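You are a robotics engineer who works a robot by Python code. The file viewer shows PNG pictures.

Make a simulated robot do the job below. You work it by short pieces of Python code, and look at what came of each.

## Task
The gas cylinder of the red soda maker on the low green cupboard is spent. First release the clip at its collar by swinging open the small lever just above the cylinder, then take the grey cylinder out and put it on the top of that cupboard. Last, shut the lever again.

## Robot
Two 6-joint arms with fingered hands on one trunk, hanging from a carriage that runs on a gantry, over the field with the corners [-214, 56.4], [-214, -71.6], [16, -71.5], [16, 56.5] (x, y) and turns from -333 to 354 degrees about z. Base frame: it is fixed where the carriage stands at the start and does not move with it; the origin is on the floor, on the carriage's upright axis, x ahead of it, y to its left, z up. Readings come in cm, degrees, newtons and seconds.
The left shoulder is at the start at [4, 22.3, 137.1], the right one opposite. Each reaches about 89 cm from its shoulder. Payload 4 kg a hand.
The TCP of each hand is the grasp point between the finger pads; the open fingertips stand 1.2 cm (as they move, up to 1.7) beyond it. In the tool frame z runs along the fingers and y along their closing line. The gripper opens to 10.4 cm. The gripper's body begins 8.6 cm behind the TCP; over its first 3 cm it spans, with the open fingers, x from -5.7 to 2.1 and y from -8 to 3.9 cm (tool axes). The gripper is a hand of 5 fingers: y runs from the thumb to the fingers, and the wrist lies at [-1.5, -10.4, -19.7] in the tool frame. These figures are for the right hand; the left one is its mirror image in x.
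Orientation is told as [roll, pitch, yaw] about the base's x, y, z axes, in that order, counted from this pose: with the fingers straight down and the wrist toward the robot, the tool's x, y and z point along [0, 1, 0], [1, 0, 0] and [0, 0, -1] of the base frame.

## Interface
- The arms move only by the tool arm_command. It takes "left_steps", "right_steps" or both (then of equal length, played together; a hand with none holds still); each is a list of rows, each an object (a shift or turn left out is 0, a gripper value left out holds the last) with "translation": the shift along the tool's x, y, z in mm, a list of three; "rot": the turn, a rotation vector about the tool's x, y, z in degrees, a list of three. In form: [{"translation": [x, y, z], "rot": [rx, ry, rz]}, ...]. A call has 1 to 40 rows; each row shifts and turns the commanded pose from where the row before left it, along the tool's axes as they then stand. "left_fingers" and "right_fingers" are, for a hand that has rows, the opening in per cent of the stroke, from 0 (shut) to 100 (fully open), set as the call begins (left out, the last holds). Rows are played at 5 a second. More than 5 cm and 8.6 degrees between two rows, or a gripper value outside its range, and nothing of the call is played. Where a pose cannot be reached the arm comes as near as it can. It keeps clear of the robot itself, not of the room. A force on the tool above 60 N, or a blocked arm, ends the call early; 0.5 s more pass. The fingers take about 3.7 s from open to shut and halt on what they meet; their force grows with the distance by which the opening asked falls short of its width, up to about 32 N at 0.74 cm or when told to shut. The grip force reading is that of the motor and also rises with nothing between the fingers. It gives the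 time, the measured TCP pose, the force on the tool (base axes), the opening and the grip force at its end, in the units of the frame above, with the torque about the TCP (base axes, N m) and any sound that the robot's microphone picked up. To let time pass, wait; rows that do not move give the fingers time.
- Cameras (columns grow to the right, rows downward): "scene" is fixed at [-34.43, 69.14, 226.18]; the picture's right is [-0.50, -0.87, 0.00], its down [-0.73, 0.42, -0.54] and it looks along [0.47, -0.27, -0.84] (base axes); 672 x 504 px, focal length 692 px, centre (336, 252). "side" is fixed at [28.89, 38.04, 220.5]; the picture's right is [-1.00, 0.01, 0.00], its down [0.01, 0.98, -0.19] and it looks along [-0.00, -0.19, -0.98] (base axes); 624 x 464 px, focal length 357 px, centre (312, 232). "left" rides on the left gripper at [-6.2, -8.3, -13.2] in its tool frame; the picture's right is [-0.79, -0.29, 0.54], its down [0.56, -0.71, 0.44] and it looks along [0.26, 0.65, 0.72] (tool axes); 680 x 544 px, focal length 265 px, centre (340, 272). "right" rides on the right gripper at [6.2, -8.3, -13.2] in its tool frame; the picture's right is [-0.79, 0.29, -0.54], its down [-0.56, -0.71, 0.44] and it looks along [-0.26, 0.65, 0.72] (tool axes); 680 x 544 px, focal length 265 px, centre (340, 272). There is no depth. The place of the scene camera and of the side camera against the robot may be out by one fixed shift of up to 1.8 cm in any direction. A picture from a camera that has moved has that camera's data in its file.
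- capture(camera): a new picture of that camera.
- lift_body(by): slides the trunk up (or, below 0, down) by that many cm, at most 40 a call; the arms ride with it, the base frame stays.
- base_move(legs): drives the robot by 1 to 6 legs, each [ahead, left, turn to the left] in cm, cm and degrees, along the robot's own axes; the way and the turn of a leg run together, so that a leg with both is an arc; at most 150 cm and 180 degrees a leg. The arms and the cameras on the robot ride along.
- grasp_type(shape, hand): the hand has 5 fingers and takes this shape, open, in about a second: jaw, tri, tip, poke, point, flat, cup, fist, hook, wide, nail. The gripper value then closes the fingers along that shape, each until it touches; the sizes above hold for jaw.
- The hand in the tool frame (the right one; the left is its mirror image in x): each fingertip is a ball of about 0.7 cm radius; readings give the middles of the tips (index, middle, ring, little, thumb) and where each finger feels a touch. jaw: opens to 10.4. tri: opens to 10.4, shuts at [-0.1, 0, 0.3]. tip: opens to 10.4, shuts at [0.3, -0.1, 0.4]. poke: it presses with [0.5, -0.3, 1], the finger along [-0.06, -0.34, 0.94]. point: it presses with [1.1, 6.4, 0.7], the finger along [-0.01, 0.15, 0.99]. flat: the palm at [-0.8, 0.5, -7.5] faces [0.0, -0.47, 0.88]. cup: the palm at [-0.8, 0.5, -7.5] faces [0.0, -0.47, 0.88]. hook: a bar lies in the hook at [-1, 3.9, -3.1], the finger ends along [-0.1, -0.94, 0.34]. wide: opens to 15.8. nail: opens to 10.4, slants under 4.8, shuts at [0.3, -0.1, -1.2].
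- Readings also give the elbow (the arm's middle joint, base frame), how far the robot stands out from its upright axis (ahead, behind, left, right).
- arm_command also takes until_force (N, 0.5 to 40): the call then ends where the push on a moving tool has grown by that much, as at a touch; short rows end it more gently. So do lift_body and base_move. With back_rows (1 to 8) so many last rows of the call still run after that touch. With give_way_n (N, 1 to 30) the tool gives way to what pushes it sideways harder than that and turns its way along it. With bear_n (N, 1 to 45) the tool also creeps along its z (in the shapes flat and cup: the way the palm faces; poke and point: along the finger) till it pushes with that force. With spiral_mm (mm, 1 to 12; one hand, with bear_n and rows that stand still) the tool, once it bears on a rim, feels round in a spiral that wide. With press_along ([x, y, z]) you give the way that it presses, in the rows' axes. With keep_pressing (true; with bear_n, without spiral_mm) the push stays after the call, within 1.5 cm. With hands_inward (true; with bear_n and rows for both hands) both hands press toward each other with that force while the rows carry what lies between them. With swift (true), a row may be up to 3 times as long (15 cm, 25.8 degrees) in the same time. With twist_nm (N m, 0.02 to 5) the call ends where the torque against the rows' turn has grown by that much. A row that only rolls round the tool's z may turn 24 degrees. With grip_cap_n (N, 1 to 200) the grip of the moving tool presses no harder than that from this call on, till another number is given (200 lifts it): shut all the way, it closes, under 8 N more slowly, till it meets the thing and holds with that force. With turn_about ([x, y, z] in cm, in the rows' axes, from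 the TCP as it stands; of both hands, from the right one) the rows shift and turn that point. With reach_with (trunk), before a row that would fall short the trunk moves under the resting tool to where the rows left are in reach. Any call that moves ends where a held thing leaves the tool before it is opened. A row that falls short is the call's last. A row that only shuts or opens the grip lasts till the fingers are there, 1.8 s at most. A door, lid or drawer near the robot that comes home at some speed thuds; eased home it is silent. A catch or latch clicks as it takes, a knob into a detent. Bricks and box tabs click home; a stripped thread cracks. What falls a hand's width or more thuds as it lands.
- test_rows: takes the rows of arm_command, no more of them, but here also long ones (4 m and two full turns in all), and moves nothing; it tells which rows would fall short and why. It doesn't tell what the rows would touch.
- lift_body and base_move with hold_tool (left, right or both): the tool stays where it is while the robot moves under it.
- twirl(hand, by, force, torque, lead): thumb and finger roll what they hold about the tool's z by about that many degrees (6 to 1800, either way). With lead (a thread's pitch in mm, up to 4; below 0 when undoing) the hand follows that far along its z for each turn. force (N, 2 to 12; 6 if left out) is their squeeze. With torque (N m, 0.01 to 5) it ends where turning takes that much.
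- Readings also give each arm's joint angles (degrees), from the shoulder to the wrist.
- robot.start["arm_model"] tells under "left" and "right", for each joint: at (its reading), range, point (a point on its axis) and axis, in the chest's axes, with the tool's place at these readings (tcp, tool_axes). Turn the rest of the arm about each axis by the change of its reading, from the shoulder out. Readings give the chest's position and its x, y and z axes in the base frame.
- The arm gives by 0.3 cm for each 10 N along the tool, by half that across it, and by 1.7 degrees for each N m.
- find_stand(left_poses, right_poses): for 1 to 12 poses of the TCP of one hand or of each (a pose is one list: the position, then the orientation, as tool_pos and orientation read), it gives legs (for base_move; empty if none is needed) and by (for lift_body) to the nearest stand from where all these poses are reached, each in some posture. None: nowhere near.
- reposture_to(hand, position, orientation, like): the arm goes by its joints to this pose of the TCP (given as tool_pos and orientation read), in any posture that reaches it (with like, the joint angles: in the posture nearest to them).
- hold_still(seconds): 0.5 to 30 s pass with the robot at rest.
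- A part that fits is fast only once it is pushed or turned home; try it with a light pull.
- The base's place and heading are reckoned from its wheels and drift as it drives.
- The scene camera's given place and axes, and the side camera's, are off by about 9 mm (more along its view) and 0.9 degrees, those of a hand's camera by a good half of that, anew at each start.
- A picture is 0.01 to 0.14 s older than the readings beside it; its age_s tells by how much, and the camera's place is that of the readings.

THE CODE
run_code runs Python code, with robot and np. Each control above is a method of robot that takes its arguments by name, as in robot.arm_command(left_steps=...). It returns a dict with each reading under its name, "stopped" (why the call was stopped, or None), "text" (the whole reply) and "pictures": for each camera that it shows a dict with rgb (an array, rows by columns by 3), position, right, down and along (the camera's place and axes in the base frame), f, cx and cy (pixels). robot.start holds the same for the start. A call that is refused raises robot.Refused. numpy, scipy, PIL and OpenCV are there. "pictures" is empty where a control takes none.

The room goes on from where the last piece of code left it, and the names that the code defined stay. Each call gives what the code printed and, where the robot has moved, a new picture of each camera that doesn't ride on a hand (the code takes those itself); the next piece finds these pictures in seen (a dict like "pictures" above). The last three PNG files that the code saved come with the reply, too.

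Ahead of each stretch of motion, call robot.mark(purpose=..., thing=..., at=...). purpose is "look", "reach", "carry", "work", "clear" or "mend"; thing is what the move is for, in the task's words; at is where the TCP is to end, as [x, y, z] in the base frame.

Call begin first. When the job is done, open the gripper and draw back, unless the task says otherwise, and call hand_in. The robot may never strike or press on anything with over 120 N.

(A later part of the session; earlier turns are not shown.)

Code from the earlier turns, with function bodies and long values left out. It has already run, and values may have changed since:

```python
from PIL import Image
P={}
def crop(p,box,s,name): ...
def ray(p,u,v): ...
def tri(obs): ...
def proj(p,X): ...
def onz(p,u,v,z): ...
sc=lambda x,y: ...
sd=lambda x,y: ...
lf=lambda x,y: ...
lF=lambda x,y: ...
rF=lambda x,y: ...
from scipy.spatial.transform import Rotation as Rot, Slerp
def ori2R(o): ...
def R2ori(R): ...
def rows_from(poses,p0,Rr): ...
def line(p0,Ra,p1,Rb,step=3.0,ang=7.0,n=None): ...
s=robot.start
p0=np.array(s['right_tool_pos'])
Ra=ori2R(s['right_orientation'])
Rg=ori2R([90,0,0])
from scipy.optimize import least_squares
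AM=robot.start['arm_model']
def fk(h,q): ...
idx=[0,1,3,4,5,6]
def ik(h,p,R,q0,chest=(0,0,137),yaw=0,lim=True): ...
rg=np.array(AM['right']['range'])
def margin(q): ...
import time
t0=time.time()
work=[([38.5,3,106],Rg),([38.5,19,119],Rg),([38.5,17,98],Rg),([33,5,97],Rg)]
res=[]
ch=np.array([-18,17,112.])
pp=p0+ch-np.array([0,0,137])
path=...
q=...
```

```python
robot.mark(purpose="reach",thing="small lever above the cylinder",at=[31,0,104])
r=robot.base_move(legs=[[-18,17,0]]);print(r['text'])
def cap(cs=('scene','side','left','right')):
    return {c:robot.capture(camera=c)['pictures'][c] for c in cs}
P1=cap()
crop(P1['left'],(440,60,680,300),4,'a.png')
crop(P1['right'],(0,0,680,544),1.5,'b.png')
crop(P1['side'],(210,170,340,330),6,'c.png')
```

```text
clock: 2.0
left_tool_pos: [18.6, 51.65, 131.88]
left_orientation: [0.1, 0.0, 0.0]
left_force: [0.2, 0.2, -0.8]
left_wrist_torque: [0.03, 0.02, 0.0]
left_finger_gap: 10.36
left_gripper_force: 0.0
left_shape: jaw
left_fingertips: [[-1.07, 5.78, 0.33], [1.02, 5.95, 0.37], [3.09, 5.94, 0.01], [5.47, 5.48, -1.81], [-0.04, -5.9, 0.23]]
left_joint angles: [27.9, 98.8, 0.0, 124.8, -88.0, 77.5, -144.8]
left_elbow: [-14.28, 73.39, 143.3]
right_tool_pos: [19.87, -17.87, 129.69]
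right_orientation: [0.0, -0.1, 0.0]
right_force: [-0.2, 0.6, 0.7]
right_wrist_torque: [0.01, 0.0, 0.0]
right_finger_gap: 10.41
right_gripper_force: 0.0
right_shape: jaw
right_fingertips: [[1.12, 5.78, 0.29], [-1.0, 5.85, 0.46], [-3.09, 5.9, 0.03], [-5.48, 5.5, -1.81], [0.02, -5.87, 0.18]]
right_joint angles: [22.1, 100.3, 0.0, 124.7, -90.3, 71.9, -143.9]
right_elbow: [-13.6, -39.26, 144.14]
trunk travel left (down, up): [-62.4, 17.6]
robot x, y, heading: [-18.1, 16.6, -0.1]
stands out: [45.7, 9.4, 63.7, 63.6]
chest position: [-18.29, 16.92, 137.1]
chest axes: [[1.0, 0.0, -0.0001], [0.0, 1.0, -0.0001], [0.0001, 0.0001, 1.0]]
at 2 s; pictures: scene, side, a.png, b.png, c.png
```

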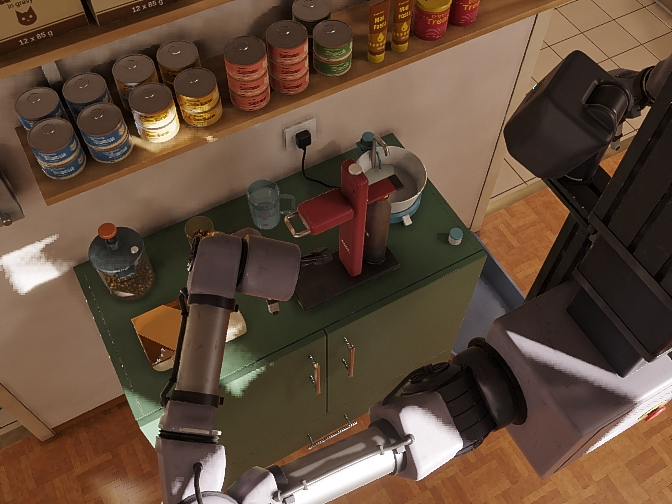

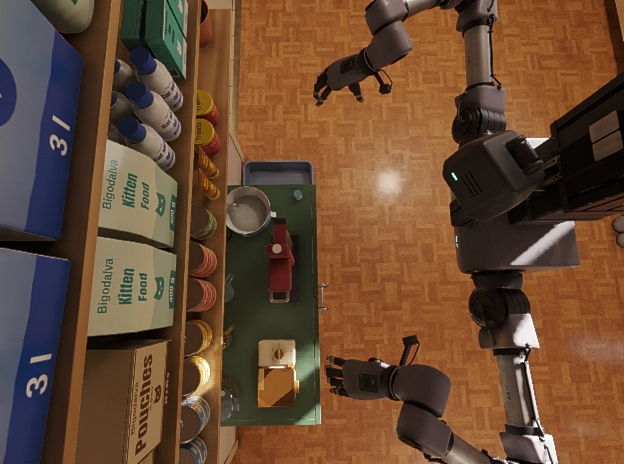

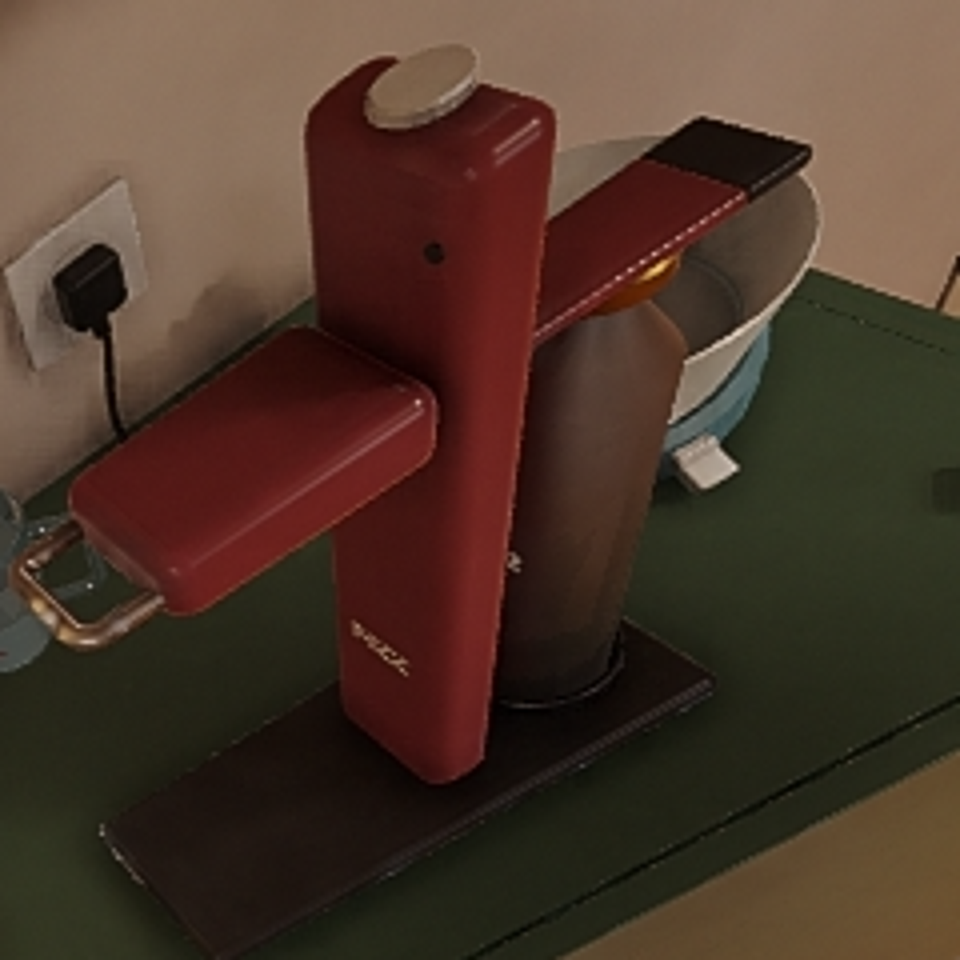

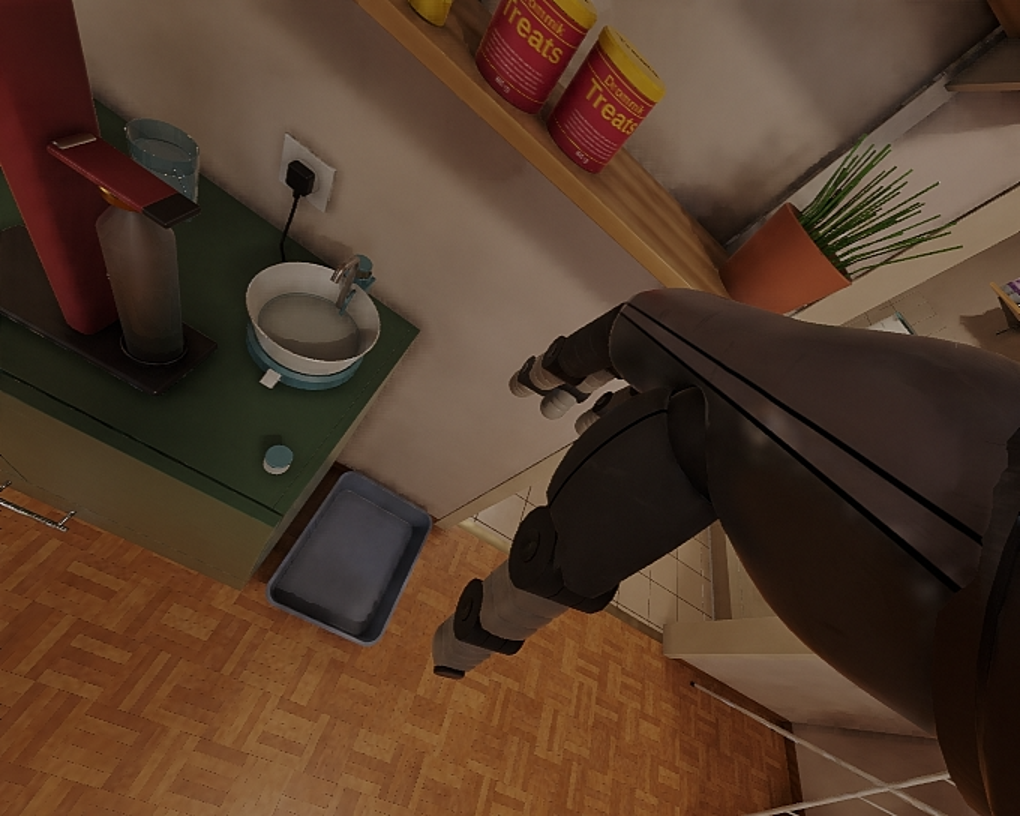

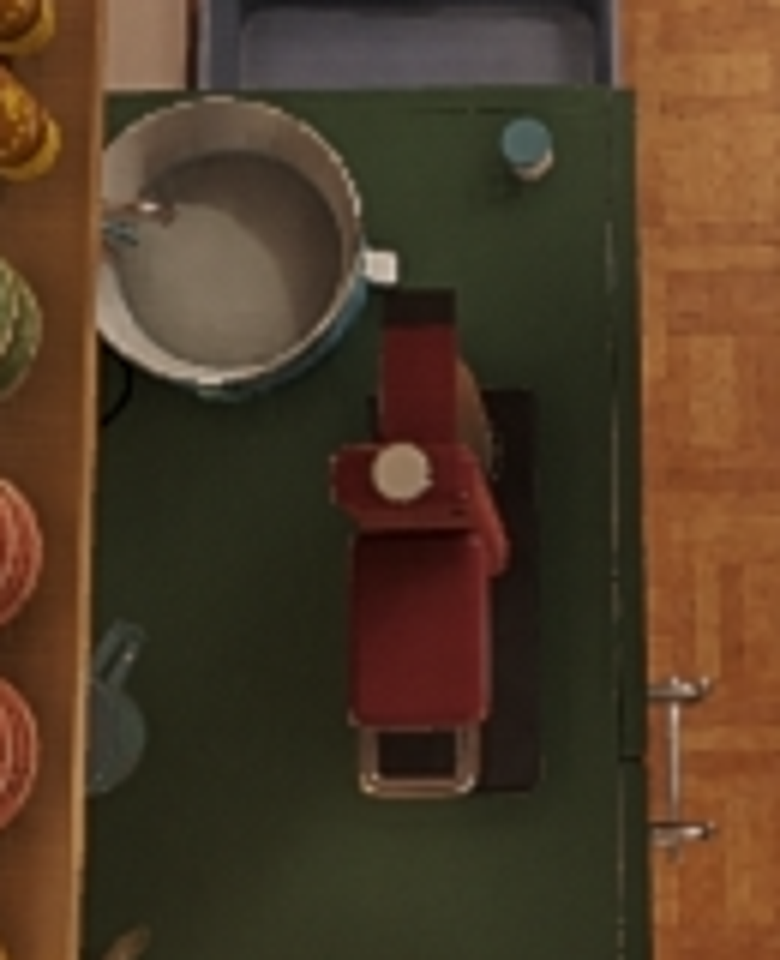

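```python
def crop(p,box,s,name,g=1.0):
    a=(255*(p['rgb']/255.)**g).astype(np.uint8)
    im=Image.fromarray(a).crop(box); im=im.resize((int(im.width*s),int(im.height*s)),Image.BICUBIC); im.save(name); return im
crop(P1['right'],(0,70,180,280),5,'a.png',.7)
r=robot.lift_body(by=-25);print(r['text'])
P2=cap()
crop(P2['right'],(0,0,680,544),1.5,'b.png',.7)
crop(P2['left'],(0,0,680,544),1.5,'c.png',.7)
```

```text
clock: 5.5
left_tool_pos: [18.43, 51.81, 106.97]
left_orientation: [0.1, 0.0, 0.0]
left_force: [0.4, 0.1, 0.8]
left_wrist_torque: [-0.02, -0.01, 0.01]
left_finger_gap: 10.36
left_gripper_force: 0.0
left_shape: jaw
left_fingertips: [[-1.07, 5.78, 0.33], [1.02, 5.95, 0.37], [3.09, 5.94, 0.01], [5.47, 5.48, -1.81], [-0.04, -5.9, 0.23]]
left_joint angles: [27.8, 98.9, 0.0, 124.8, -88.0, 77.4, -144.7]
left_elbow: [-14.18, 73.29, 118.25]
right_tool_pos: [19.88, -17.75, 104.85]
right_orientation: [0.0, -0.1, 0.0]
right_force: [0.0, 0.9, -0.2]
right_wrist_torque: [0.0, 0.01, 0.0]
right_finger_gap: 10.41
right_gripper_force: 0.1
right_shape: jaw
right_fingertips: [[1.12, 5.78, 0.29], [-1.0, 5.85, 0.46], [-3.09, 5.9, 0.03], [-5.48, 5.5, -1.81], [0.02, -5.87, 0.18]]
right_joint angles: [22.0, 100.3, 0.0, 124.7, -90.3, 71.8, -143.9]
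right_elbow: [-13.77, -39.34, 119.18]
trunk travel left (down, up): [-37.4, 42.6]
robot x, y, heading: [-18.14, 16.63, -0.1]
stands out: [45.8, 9.4, 63.7, 63.6]
chest position: [-18.38, 17.03, 112.15]
chest axes: [[1.0, 0.0, 0.0], [0.0, 1.0, 0.0], [0.0, 0.0, 1.0]]
at 6 s; pictures: scene, side, a.png, b.png, c.png
```

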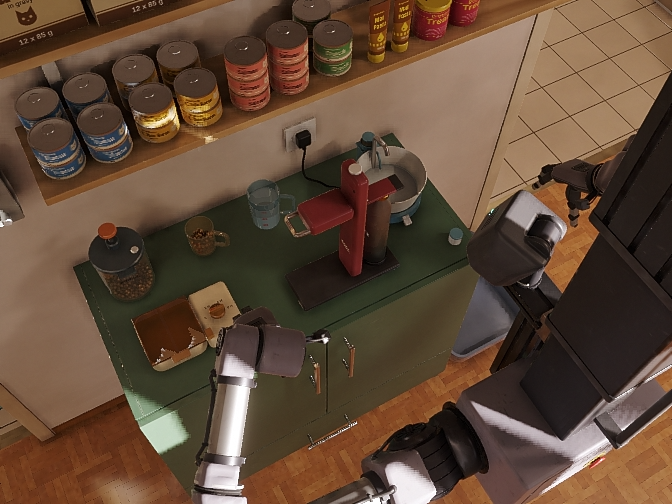

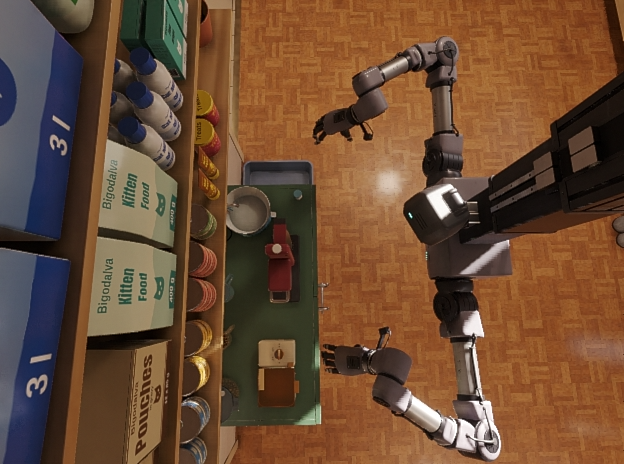

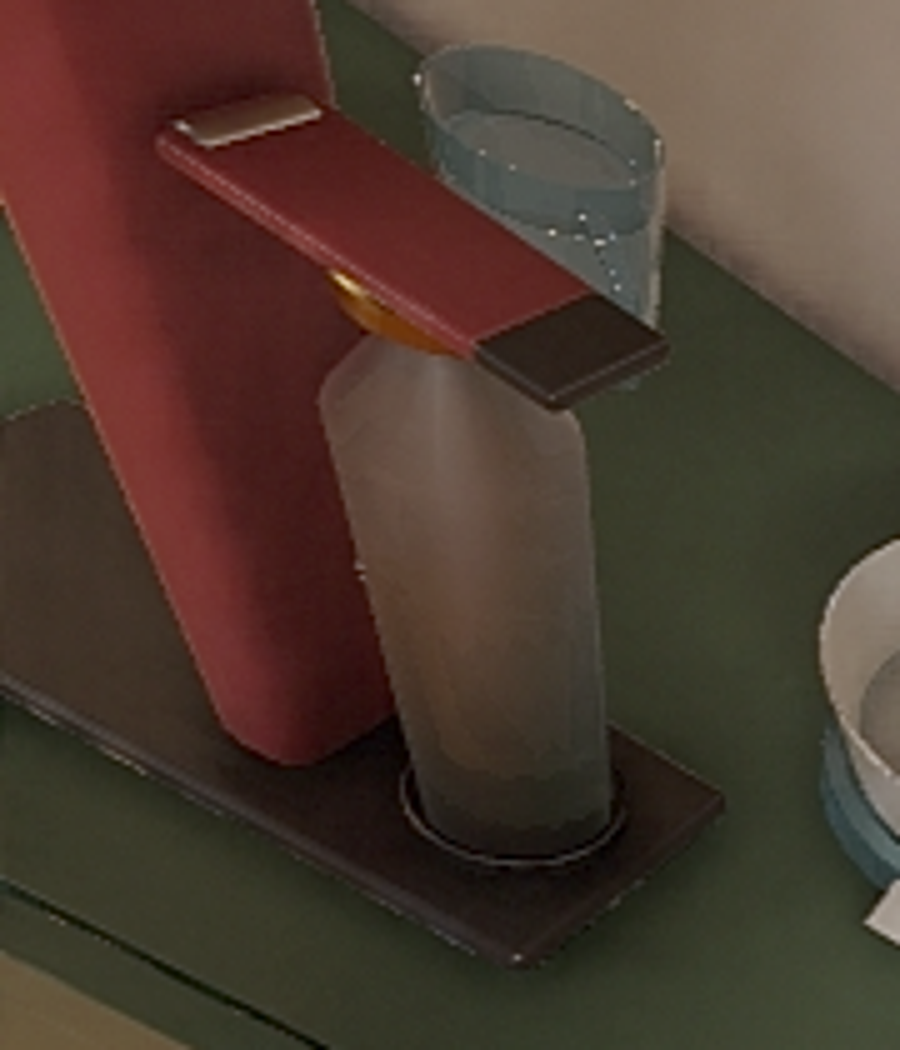

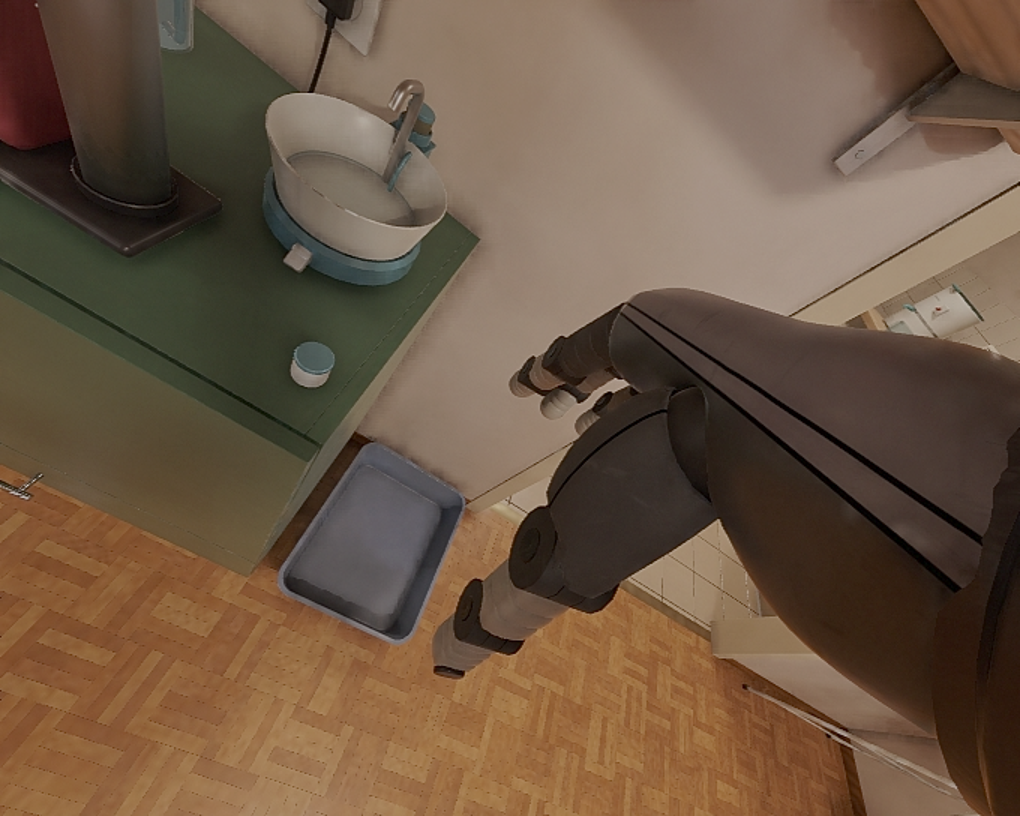

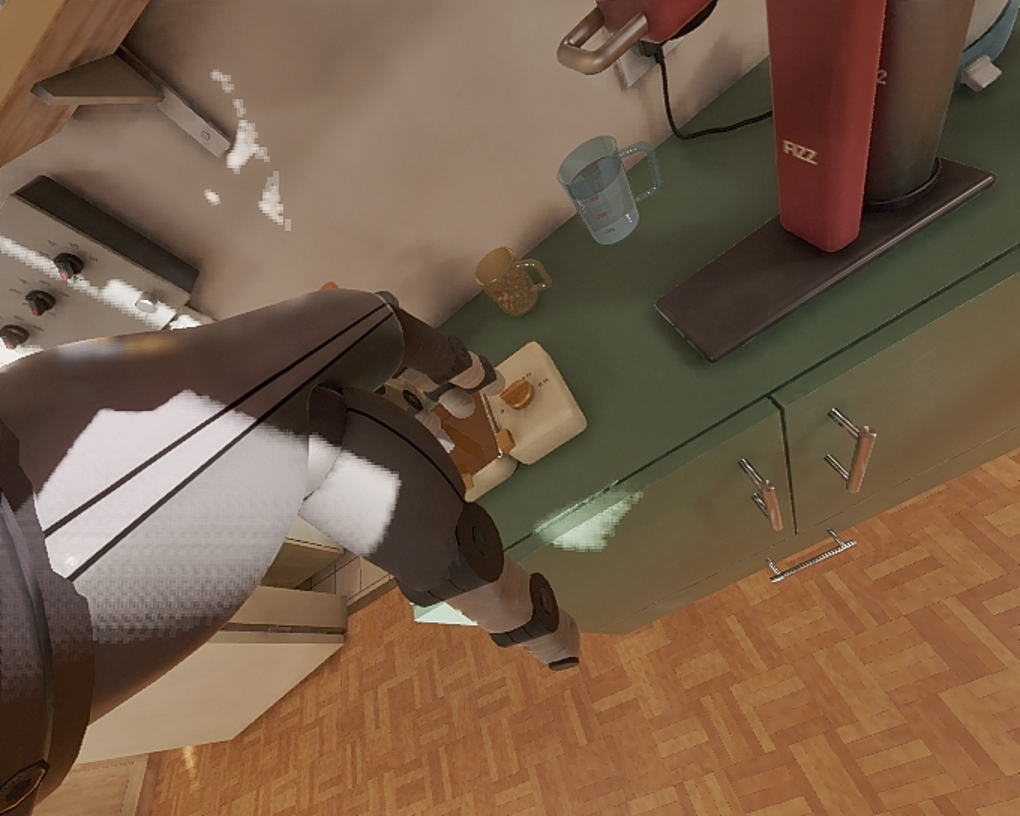

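```python
np.set_printoptions(precision=2)
l1=lambda x,y:(P1['left'],440+x/4-.5,60+y/4-.5)
r1=lambda x,y:(P1['right'],x/5-.5,70+y/5-.5)
r2=lambda x,y:(P2['right'],x/1.5,y/1.5)
l2=lambda x,y:(P2['left'],x/1.5,y/1.5)
l1=lambda x,y:(P1['left'],440+x/4,60+y/4)
r1=lambda x,y:(P1['right'],x/5,70+y/5)
pts={'tip far':[sc(625,270),sd(445,340),lf(887,195),l1(702,116),r1(668,343)],
'tip near':[sc(670,330),sd(531,340),lf(1031,293),l1(812,145),r1(555,398)],
'dark far':[sc(588,288),sd(445,378),lf(815,234),l1(643,157),r1(596,292)],
'dark near':[sc(634,350),sd(531,378),lf(948,337),l1(747,193),r1(474,343)],
'base near -y':[sc(648,722),sd(625,457),lf(908,635),l1(715,680),r1(518,960),r2(127,250),l2(996,175)],
'base far -y':[r1(722,797),r2(220,202)],
'cup back -y':[sc(611,64),lF(838,260),rF(286,332),r2(480,239),(P1['right'],420/1.5,329/1.5)],
'cup front -y':[sd(740,103),r2(321,444),(P1['right'],281/1.5,516/1.5)],
'jar':[sd(613,166),r2(314,357),(P1['right'],279/1.5,456/1.5)],
}
for k,o in pts.items(): print(k,*tri(o))
for z in (110,110.5,111): print(z,'hinge',onz(*r1(195,135),z),onz(*r1(315,103),z),'lever back',onz(*r1(158,130),z),'tip',onz(*r1(668,343),z),onz(*r1(555,398),z))
```

```text
tip far [ 40.4   11.39 109.58] [0.61, 0.68, 0.29, 0.16, 0.76]
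tip near [ 36.62  11.43 109.65] [0.59, 0.57, 0.3, 0.08, 0.71]
dark far [ 40.37  13.28 109.62] [0.57, 0.62, 0.28, 0.13, 0.77]
dark near [ 36.57  13.34 109.63] [0.54, 0.51, 0.26, 0.09, 0.67]
base near -y [33.21 11.93 83.16] [0.67, 0.61, 0.24, 0.07, 0.79, 0.46, 0.39]
base far -y [42.24 11.56 83.86] [0.07, 0.07]
cup back -y [70.54 -9.4  81.79] [1.07, 0.2, 0.32, 0.43, 0.65]
cup front -y [27.15 -9.18 81.42] [0.31, 0.41, 0.24]
jar [33.84 -4.35 82.89] [0.59, 0.25, 0.6]
110 hinge [ 36.    19.85 110.  ] [ 38.92  19.84 110.  ] lever back [ 35.52  20.19 110.  ] tip [ 39.09  11.02 110.  ] [ 35.49  11.   110.  ]
110.5 hinge [ 35.62  19.37 110.5 ] [ 38.5   19.36 110.5 ] lever back [ 35.15  19.71 110.5 ] tip [ 38.67  10.67 110.5 ] [ 35.12  10.65 110.5 ]
111 hinge [ 35.25  18.89 111.  ] [ 38.08  18.88 111.  ] lever back [ 34.78  19.22 111.  ] tip [ 38.24  10.33 111.  ] [ 34.76  10.3  111.  ]
at 6 s; pictures: none, as the robot has not moved
```

```python
robot.mark(purpose="reach",thing="small lever above the cylinder",at=[32,4,104.5])
r=robot.grasp_type(shape='point',hand='right')
print(r['right_fingertips'],r['right_finger_gap'])
cur=[np.array(r['right_tool_pos']),ori2R(r['right_orientation'])]
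def show(r):
    print('stopped:',r['stopped'])
    for k in ['clock','right_tool_pos','right_orientation','right_force','right_wrist_torque','right_finger_gap','right_gripper_force','right_fingertips','right_joint angles','chest position']: print(k,r.get(k))
    known=set(robot.start.keys())
    for l in r['text'].split('\n'):
        if l.split(':')[0] not in known: print('>>',l)
def go(poses,**kw):
    global cur,last
    rows=rows_from(poses,*cur)
    r=robot.arm_command(right_steps=rows,**kw);last=r
    cur=[np.array(poses[-1][0],float),poses[-1][1]]
    if r['stopped']: cur=[np.array(r['right_tool_pos']),ori2R(r['right_orientation'])]
    show(r);return r
path=line(*cur,[32,4,104.5],Rg,ang=7.6)
t=robot.test_rows(right_steps=rows_from(path,*cur))['text'];print(t)
```

```text
[[1.18, 6.66, -0.24], [-0.99, -0.83, -5.23], [-2.6, -1.09, -5.67], [-4.12, -1.19, -6.25], [1.87, 3.23, -2.63]] 0.0
right hand would fall short: row 8, 9, 10, 11, 12 (row 8: joint 6 at its end (1 is at the shoulder); short by 1.8 cm and 7.0 degrees; another posture of the arm reaches the last pose; with reach_with the robot looks for a place from which the rows are in reach)
right fingertips at the last pose, as now bent (base frame): [[38.7, 3.7, 105.5], [31.2, -1.4, 103.3], [30.9, -1.8, 101.7], [30.8, -2.3, 100.1], [35.2, 1.3, 106.2]]
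at 7 s; pictures: scene, side
```

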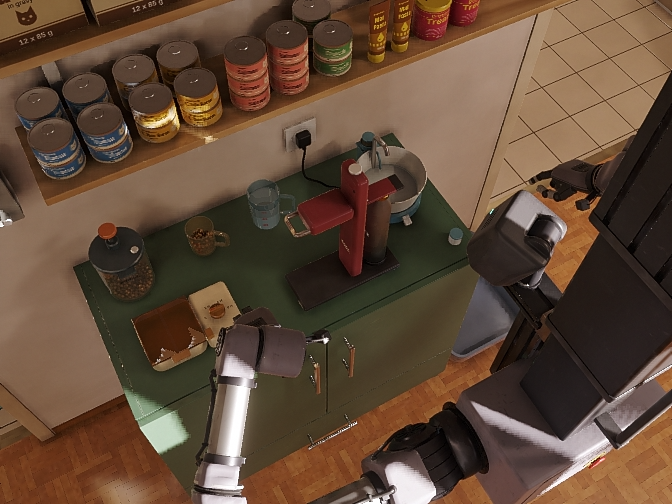

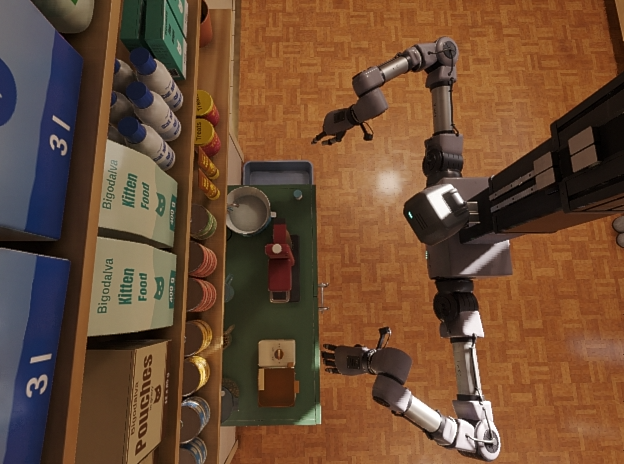

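```python
np.set_printoptions(precision=1)
ch=np.array(r['chest position']);qa=np.array(r['right_joint angles'])
qb,e,J=ik('right',[32,4,104.5],Rg,[13,36,0,107,-76,48,-143],ch);print(qb,e)
path=[]
for t in np.arange(1,15)/14:
    a,B,J=fk('right',qa+(qb-qa)*t);path.append((a+ch,B));print(a+ch,R2ori(B),J[3]+ch)
path[-1]=(np.array([32,4,104.5]),Rg)
print(robot.test_rows(right_steps=rows_from(path+[([32,12.5,107.5],Rg),([32,19,118],Rg),([36,4,104],Rg),([38.5,17,98],Rg),([38.5,7,99],Rg),([33,5,95],Rg)],*cur))['text'])
```

```text
[  17.4   27.6    0.   107.4  -87.9   52.4 -137.2] 8.136425396546876e-12
[ 21.  -16.1 104. ] [ 6.4 -1.   0.9] [-12.7 -39.6 116. ]
[ 22.1 -14.4 103.5] [12.8 -1.8  1.5] [-11.5 -39.7 113.1]
[ 23.1 -12.7 103.1] [19.2 -2.6  1.9] [-10.4 -39.5 110.2]
[ 24.1 -11.  102.9] [25.6 -3.3  2.1] [ -9.3 -39.1 107.3]
[ 25.1  -9.3 102.7] [32.1 -3.8  2.1] [ -8.3 -38.4 104.4]
[ 26.   -7.7 102.6] [38.6 -4.2  2. ] [ -7.3 -37.4 101.6]
[ 26.8  -6.1 102.7] [45.  -4.3  1.7] [ -6.4 -36.2  98.9]
[ 27.7  -4.5 102.8] [51.5 -4.3  1.4] [ -5.6 -34.7  96.3]
[ 28.4  -3.  102.9] [58.  -4.1  1.1] [ -4.8 -32.9  93.8]
[ 29.2  -1.5 103.2] [64.5 -3.7  0.7] [ -4.1 -31.   91.4]
[ 29.9  -0.1 103.4] [70.9 -3.   0.4] [ -3.6 -28.8  89.3]
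[ 30.7   1.3 103.8] [77.3 -2.2  0.1] [ -3.1 -26.5  87.3]
[ 31.3   2.7 104.1] [83.7 -1.2  0. ] [ -2.7 -23.9  85.5]
[ 32.    4.  104.5] [90.  0. -0.] [ -2.4 -21.2  84. ]
every row is in reach
right fingertips at the last pose, as now bent (base frame): [[39.7, 4.7, 96.0], [32.2, -0.4, 93.8], [31.9, -0.8, 92.2], [31.8, -1.3, 90.6], [36.2, 2.3, 96.7]]
at 7 s; pictures: scene, side
```

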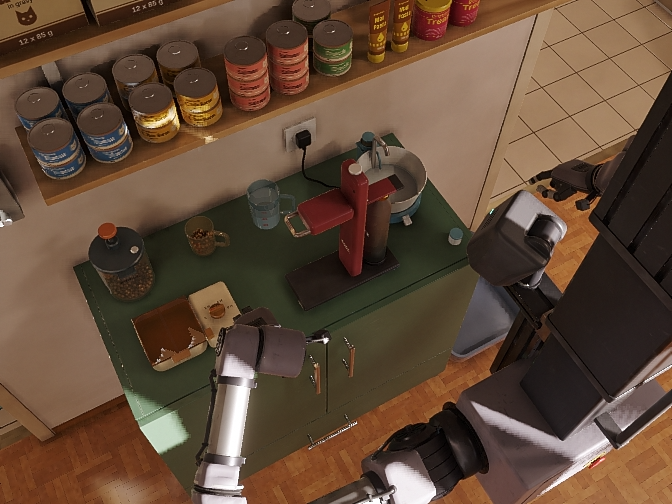

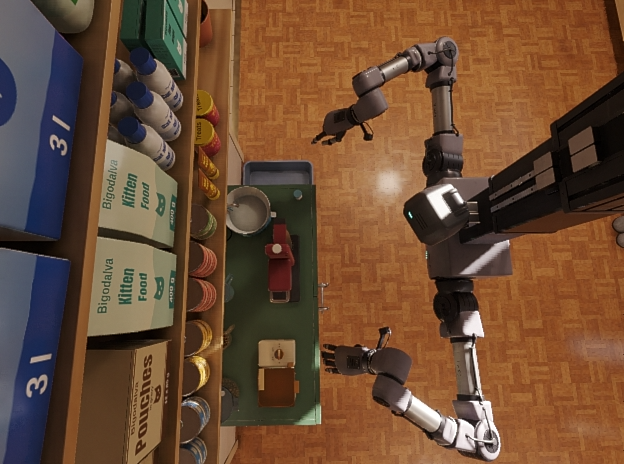

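```python
r=robot.reposture_to(hand='right',position=[32,4,104.5],orientation=[90,0,0],like=[float(x) for x in qb]);show(r)
cur=[np.array([32,4,104.5]),Rg];last=r
P3=cap()
crop(P3['right'],(0,0,680,544),1.5,'a.png',.7)
crop(P3['right'],(100,150,400,500),3,'b.png',.7)
```

```text
Traceback (most recent call last):
  File "code14", line 2, in <module>
    r=robot.reposture_to(hand='right',position=[32,4,104.5],orientation=[90,0,0],like=[float(x) for x in qb]);show(r)
Refused: it found no way there; nothing moved
at 7 s; pictures: scene, side
```

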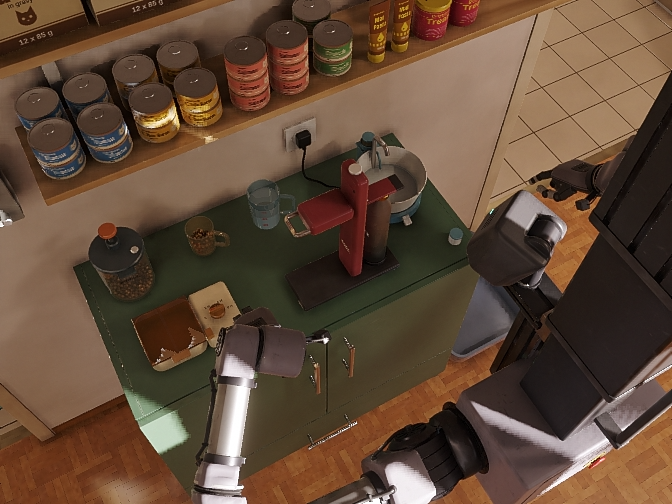

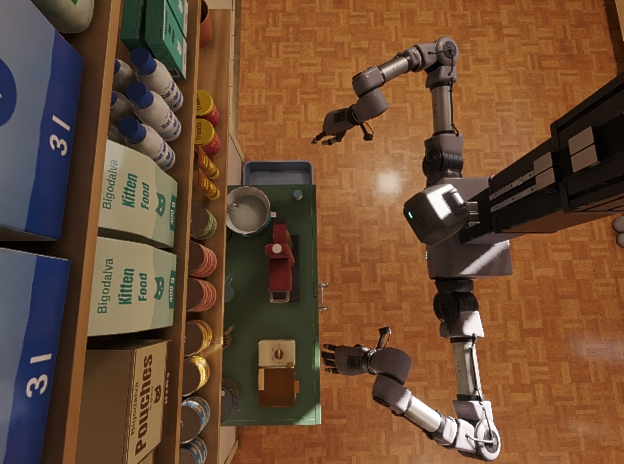

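```python
r=go(path)
P3=cap()
crop(P3['right'],(0,0,680,544),1.5,'a.png',.7)
crop(P3['right'],(100,150,400,500),3,'b.png',.7)
```

```text
stopped: None
clock 10.6
right_tool_pos [31.96, 3.82, 104.36]
right_orientation [89.8, 0.3, 0.1]
right_force [-0.3, 0.1, -0.5]
right_wrist_torque [0.02, -0.01, -0.01]
right_finger_gap 0.0
right_gripper_force 0.0
right_fingertips [[1.2, 6.28, -0.01], [-0.99, -0.67, -5.67], [-2.61, -1.01, -6.32], [-4.13, -1.1, -6.67], [1.87, 3.08, -2.76]]
right_joint angles [17.3, 27.9, 0.0, 107.5, -87.8, 52.5, -137.0]
chest position [-18.34, 16.81, 112.13]
>> right joints allow a turn about the tool's z of: [90.0, -20.0]
at 11 s; pictures: scene, side, a.png, b.png
```

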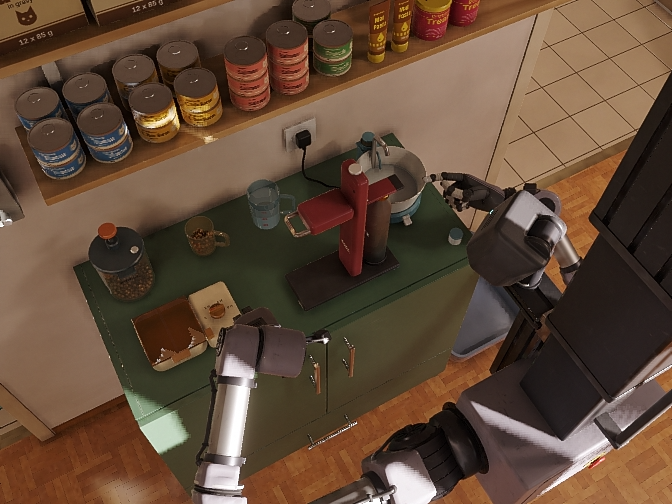

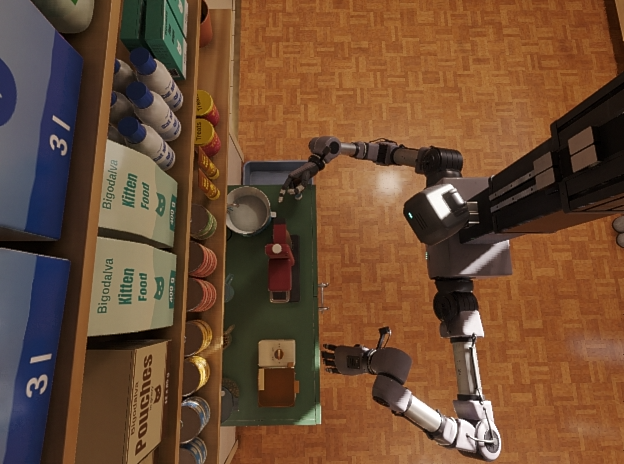

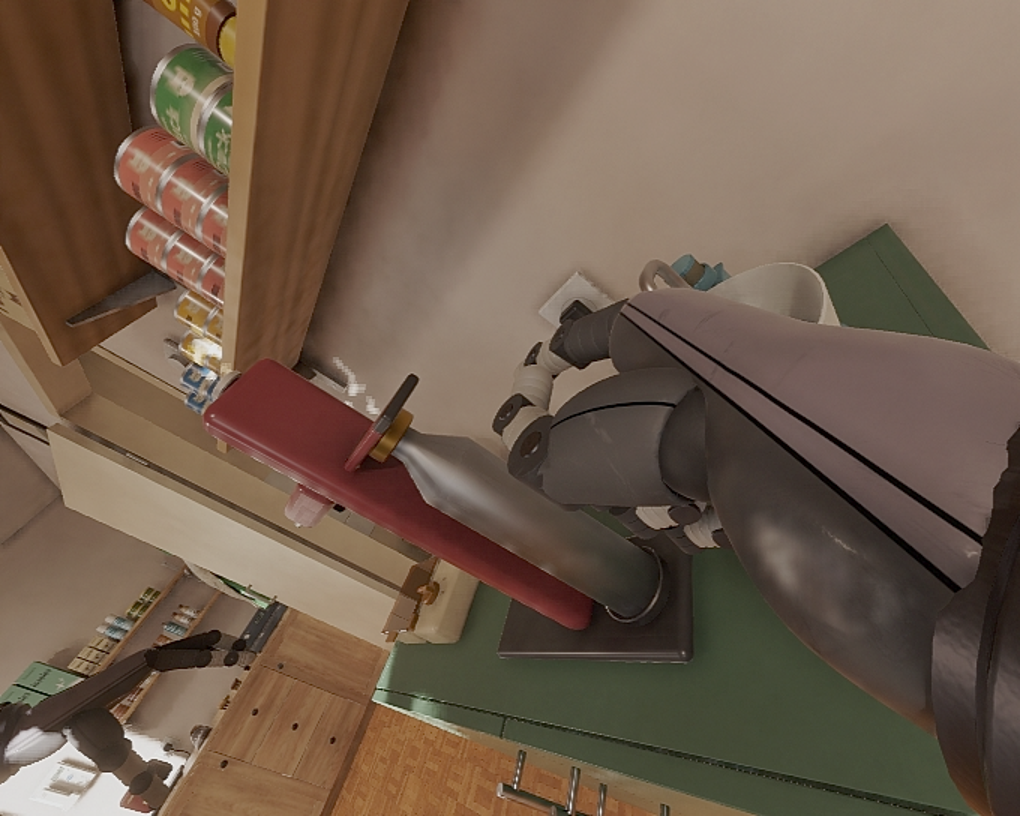

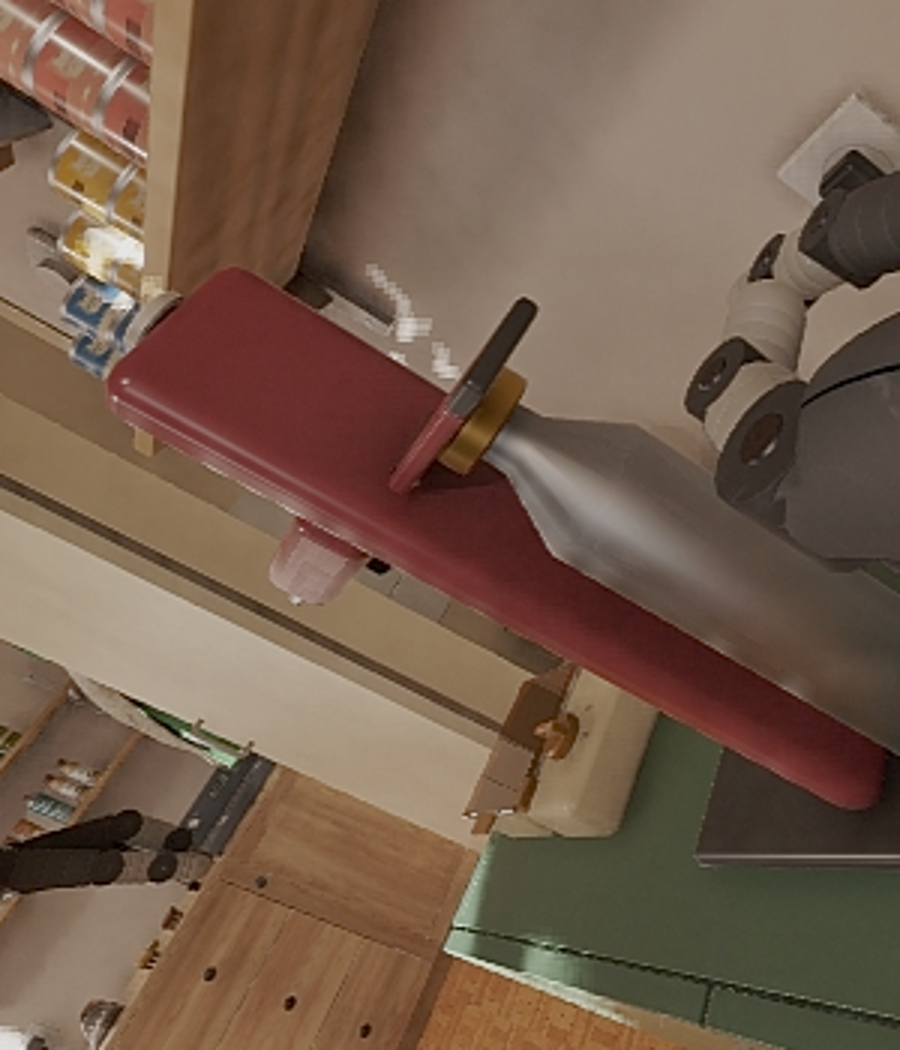

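```python
import cv2
def virt(p,target,f=1500,w=900,h=1000,name=None,g=.7):
    al=np.array(target,float)-p['position'];al/=np.linalg.norm(al)
    ri=np.cross(al,[0,0,1.]);ri/=np.linalg.norm(ri);dn=np.cross(al,ri)
    u,v=np.meshgrid(np.arange(w)+.5,np.arange(h)+.5)
    d=al+ri*((u-w/2)/f)[...,None]+dn*((v-h/2)/f)[...,None]
    z=d@p['along']
    mx=p['cx']+p['f']*(d@p['right'])/z-.5;my=p['cy']+p['f']*(d@p['down'])/z-.5
    a=(255*(p['rgb']/255.)**g).astype(np.uint8)
    im=cv2.remap(a,mx.astype(np.float32),my.astype(np.float32),cv2.INTER_CUBIC)
    V=dict(rgb=im,position=p['position'],right=ri,down=dn,along=al,f=f,cx=w/2,cy=h/2,src=p)
    if name: Image.fromarray(im).save(name)
    return V
def back(V,x,y):
    o,d=ray(V,x,y);return (V['src'],*proj(V['src'],o+d*10))
V3=virt(P3['right'],[38.5,15,110],f=1300,w=1000,h=1000,name='a.png')
crop(P3['scene'],(330,140,500,290),6,'b.png',.7)
crop(P3['side'],(250,150,340,270),8,'c.png',.7)
def tips(r):
    return np.array(r['right_tool_pos'])+np.array(r['right_fingertips'])@ori2R(r['right_orientation']).T
np.set_printoptions(precision=2)
T=tips(last);print(T)
print((proj(P3['scene'],T[0])-[330,140])*6,(proj(P3['side'],T[0])-[250,150])*8,proj(V3,T[0]))
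print([proj(P['right'],t)*1.5 for t in tips(robot.start)])
```

```text
[[ 38.25   3.83 105.53]
 [ 31.29  -1.85 103.39]
 [ 30.95  -2.51 101.78]
 [ 30.85  -2.87 100.26]
 [ 35.05   1.07 106.22]]
[585.02 249.4 ] [265.78 384.46] [882.92 813.64]
[array([523.27, 382.21]), array([553.55, 406.34]), array([588.99, 424.3 ]), array([647.86, 441.3 ]), array([454.18, 643.33])]
at 11 s; pictures: a.png, b.png, c.png
```

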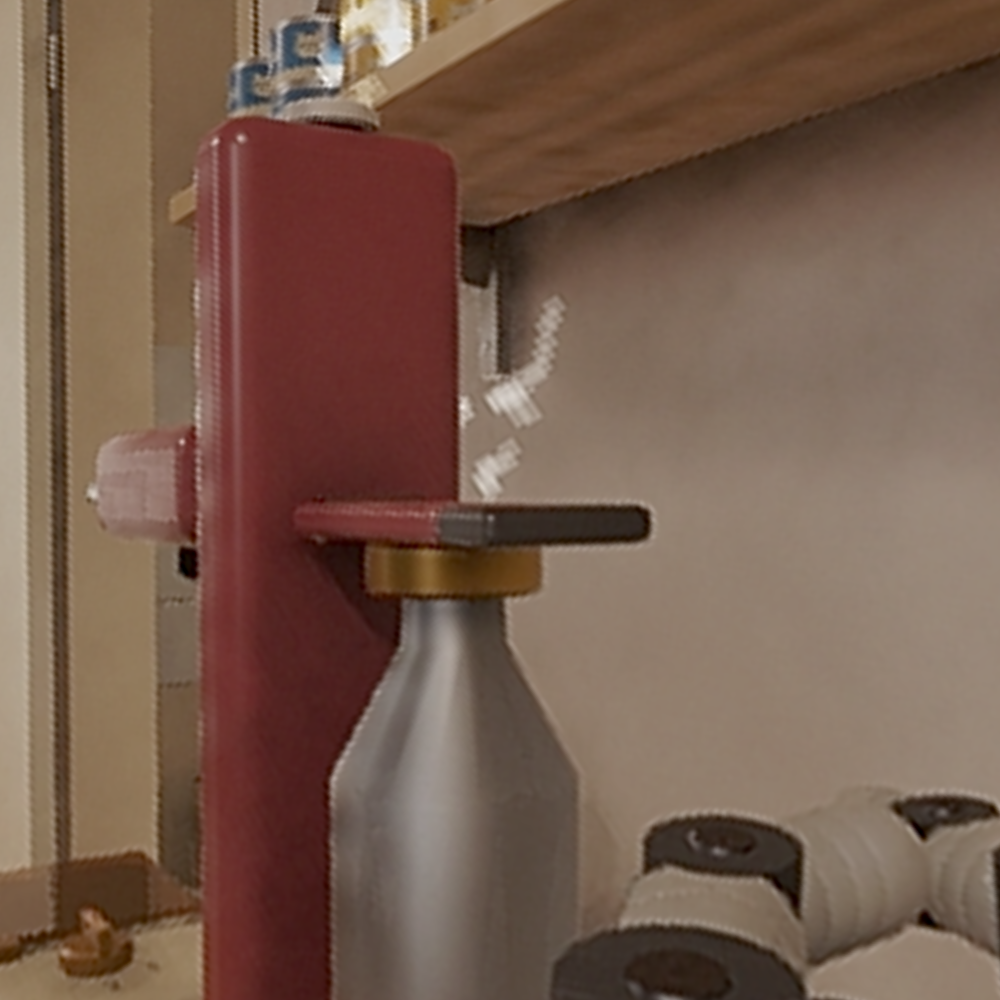

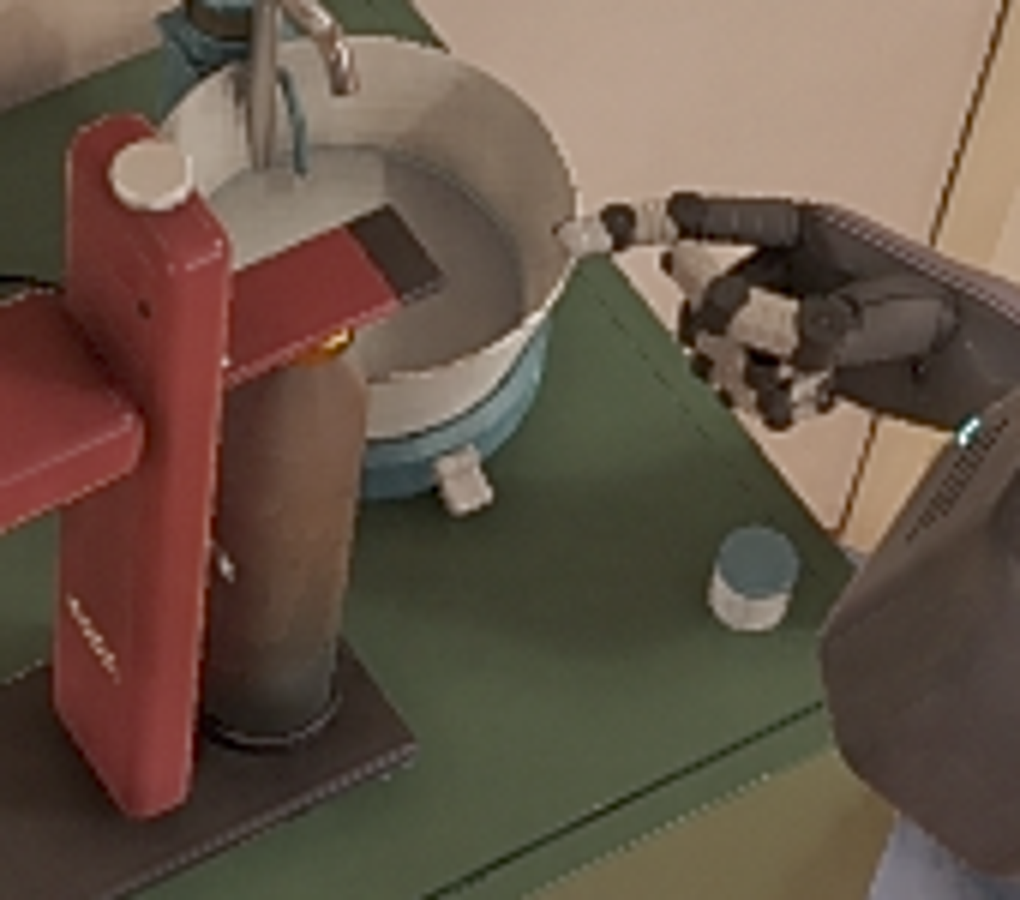

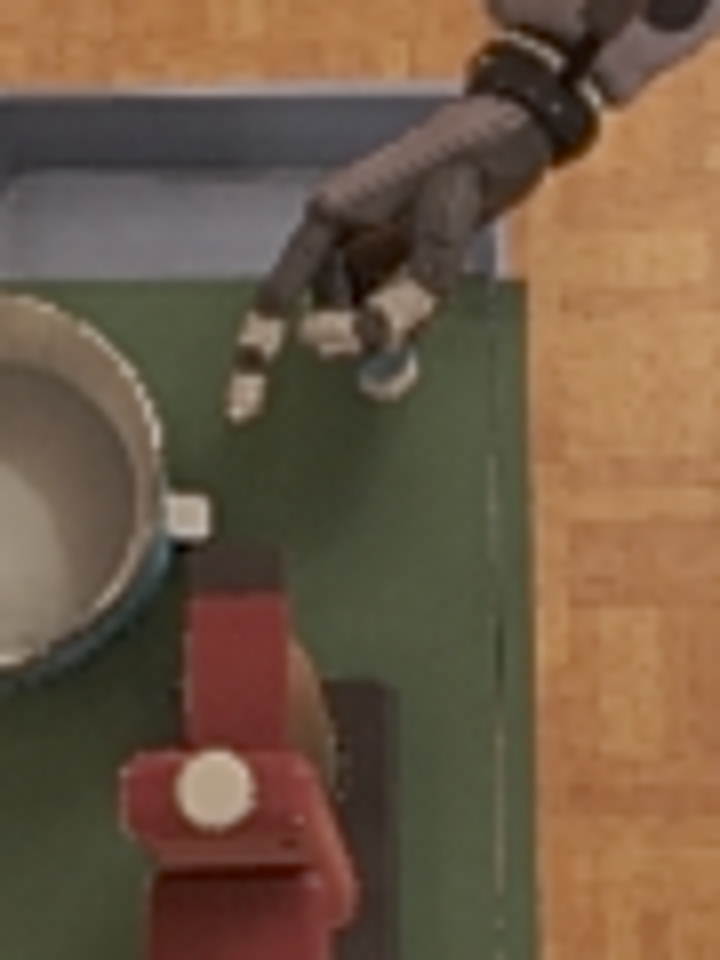

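```python
for PP in (P,P1,P2,P3):
    for c in PP: PP[c]['name']=c
v3=lambda x,y:back(V3,x,y)
r3=lambda x,y:(P3['right'],x/1.5,y/1.5)
pts['tip far'].append(v3(650,505));pts['tip near'].append(v3(485,505));pts['dark near'].append(v3(440,504))
pts['base near -y'].append(r3(685,657));pts['cup back -y'].append(r3(887,223))
pts['base near +y']=[r3(499,654),lf(340,893),l2(712,358)]
pts['cup front +y']=[(P['scene'],139,422),lF(471,811),(P['side'],321,424),r3(374,695)]
pts['button']=[sc(426,243),sd(468,549),lf(518,315),l1(421,81)]
anch=[(T[0],(P3['scene'],330+577/6,140+236/6)),(T[0],(P3['side'],250+242/8,150+404/8)),(tips(robot.start)[1],rF(556,405)),(tips(robot.start)[0],rF(524,383))]
names=['scene','side','left','right']
def corr(p,c):
    A=np.array([p['right'],p['down'],p['along']]).T
    B=A@Rot.from_rotvec(np.radians(c[3:])).as_matrix()
    q=dict(p);q['position']=p['position']+A@c[:3];q['right'],q['down'],q['along']=B.T;return q
def BA():
    ks=list(pts)
    def f(x):
        C=dict(zip(names,x[:24].reshape(4,6)));X=x[24:].reshape(-1,3);out=[]
        for k,Xi in zip(ks,X):
            for p,u,v in pts[k]: out+=list((proj(corr(p,C[p['name']]),Xi)-[u,v])/(0.6 if p['name'] in names[:2] else 1.3))
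        for Xi,(p,u,v) in anch: out+=list((proj(corr(p,C[p['name']]),Xi)-[u,v])/(.7 if p['name'] in names[:2] else 2))
        for n in names:
            out+=list(C[n]/(np.array([1,1,1.3,.6,.6,.6]) if n in names[:2] else np.array([.3,.3,.4,.35,.35,.35])))
        return np.array(out)
    x0=np.r_[np.zeros(24),np.concatenate([tri(pts[k])[0] for k in ks])]
    r=least_squares(f,x0,loss='soft_l1')
    print('rms',np.sqrt(np.mean(r.fun**2)),np.abs(r.fun).max())
    return dict(zip(names,r.x[:24].reshape(4,6))),dict(zip(ks,r.x[24:].reshape(-1,3)))
C,X=BA()
for k in C: print(k,C[k])
for k in X: print(k,X[k])
cc=lambda o:(corr(o[0],C[o[0]['name']]),o[1],o[2])
def onax(o,ax,val):
    a,d=ray(*cc(o));return a+d*(val-a[ax])/d[ax]
zt=X['tip near'][2];xm=(X['tip near'][0]+X['tip far'][0])/2
print('hinge',onax(r1(195,135),2,zt),onax(r1(315,103),2,zt),onax(r1(158,130),2,zt),onax(v3(318,520),0,X['tip near'][0]+.3),onax(v3(296,520),0,X['tip near'][0]))
print('lever under',onax(v3(485,546),0,X['tip near'][0]))
cy=onax(v3(455,600),0,xm);print('collar bottom',cy,'shoulder',onax(v3(455,778),0,xm),'diam',np.linalg.norm(cy-V3['position'])*np.array([248,177,102])/1300)
print('cyl axis scene',onax(sc(545,500),0,xm),onax(r1(470,560),0,xm))
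print('col top',onax(v3(345,125),0,xm))
```

```text
rms 0.6370925666073416 3.0746193975767255
scene [ 0.53  0.16  0.94 -0.31  0.17 -1.62]
side [0.66 0.4  0.43 0.47 0.09 0.83]
left [-0.14  0.19 -0.13  0.21  0.4   0.11]
right [-0.04 -0.03  0.05  0.08  0.26  0.38]
tip far [ 39.84  11.17 109.87]
tip near [ 36.1   11.21 109.92]
dark far [ 39.83  13.06 109.84]
dark near [ 36.08  13.12 109.88]
base near -y [32.77 11.56 83.55]
base far -y [42.89 11.62 83.72]
cup back -y [70.53 -9.56 81.87]
cup front -y [26.61 -9.37 83.94]
jar [32.95 -4.63 85.02]
base near +y [32.93 36.89 83.35]
cup front +y [26.23 79.85 81.69]
button [ 37.98  22.47 120.25]
hinge [ 36.56  19.98 109.92] [ 39.51  19.97 109.92] [ 36.08  20.33 109.92] [ 36.4   19.67 109.49] [ 36.1   20.31 109.48]
lever under [ 36.1   11.32 109.18]
collar bottom [ 37.97  15.76 107.76] shoulder [ 37.97  15.81 103.77] diam [5.55 3.96 2.28]
cyl axis scene [37.97 15.31 97.98] [37.97 16.28 97.63]
col top [ 37.97  21.34 119.61]
at 11 s; pictures: none, as the robot has not moved
```

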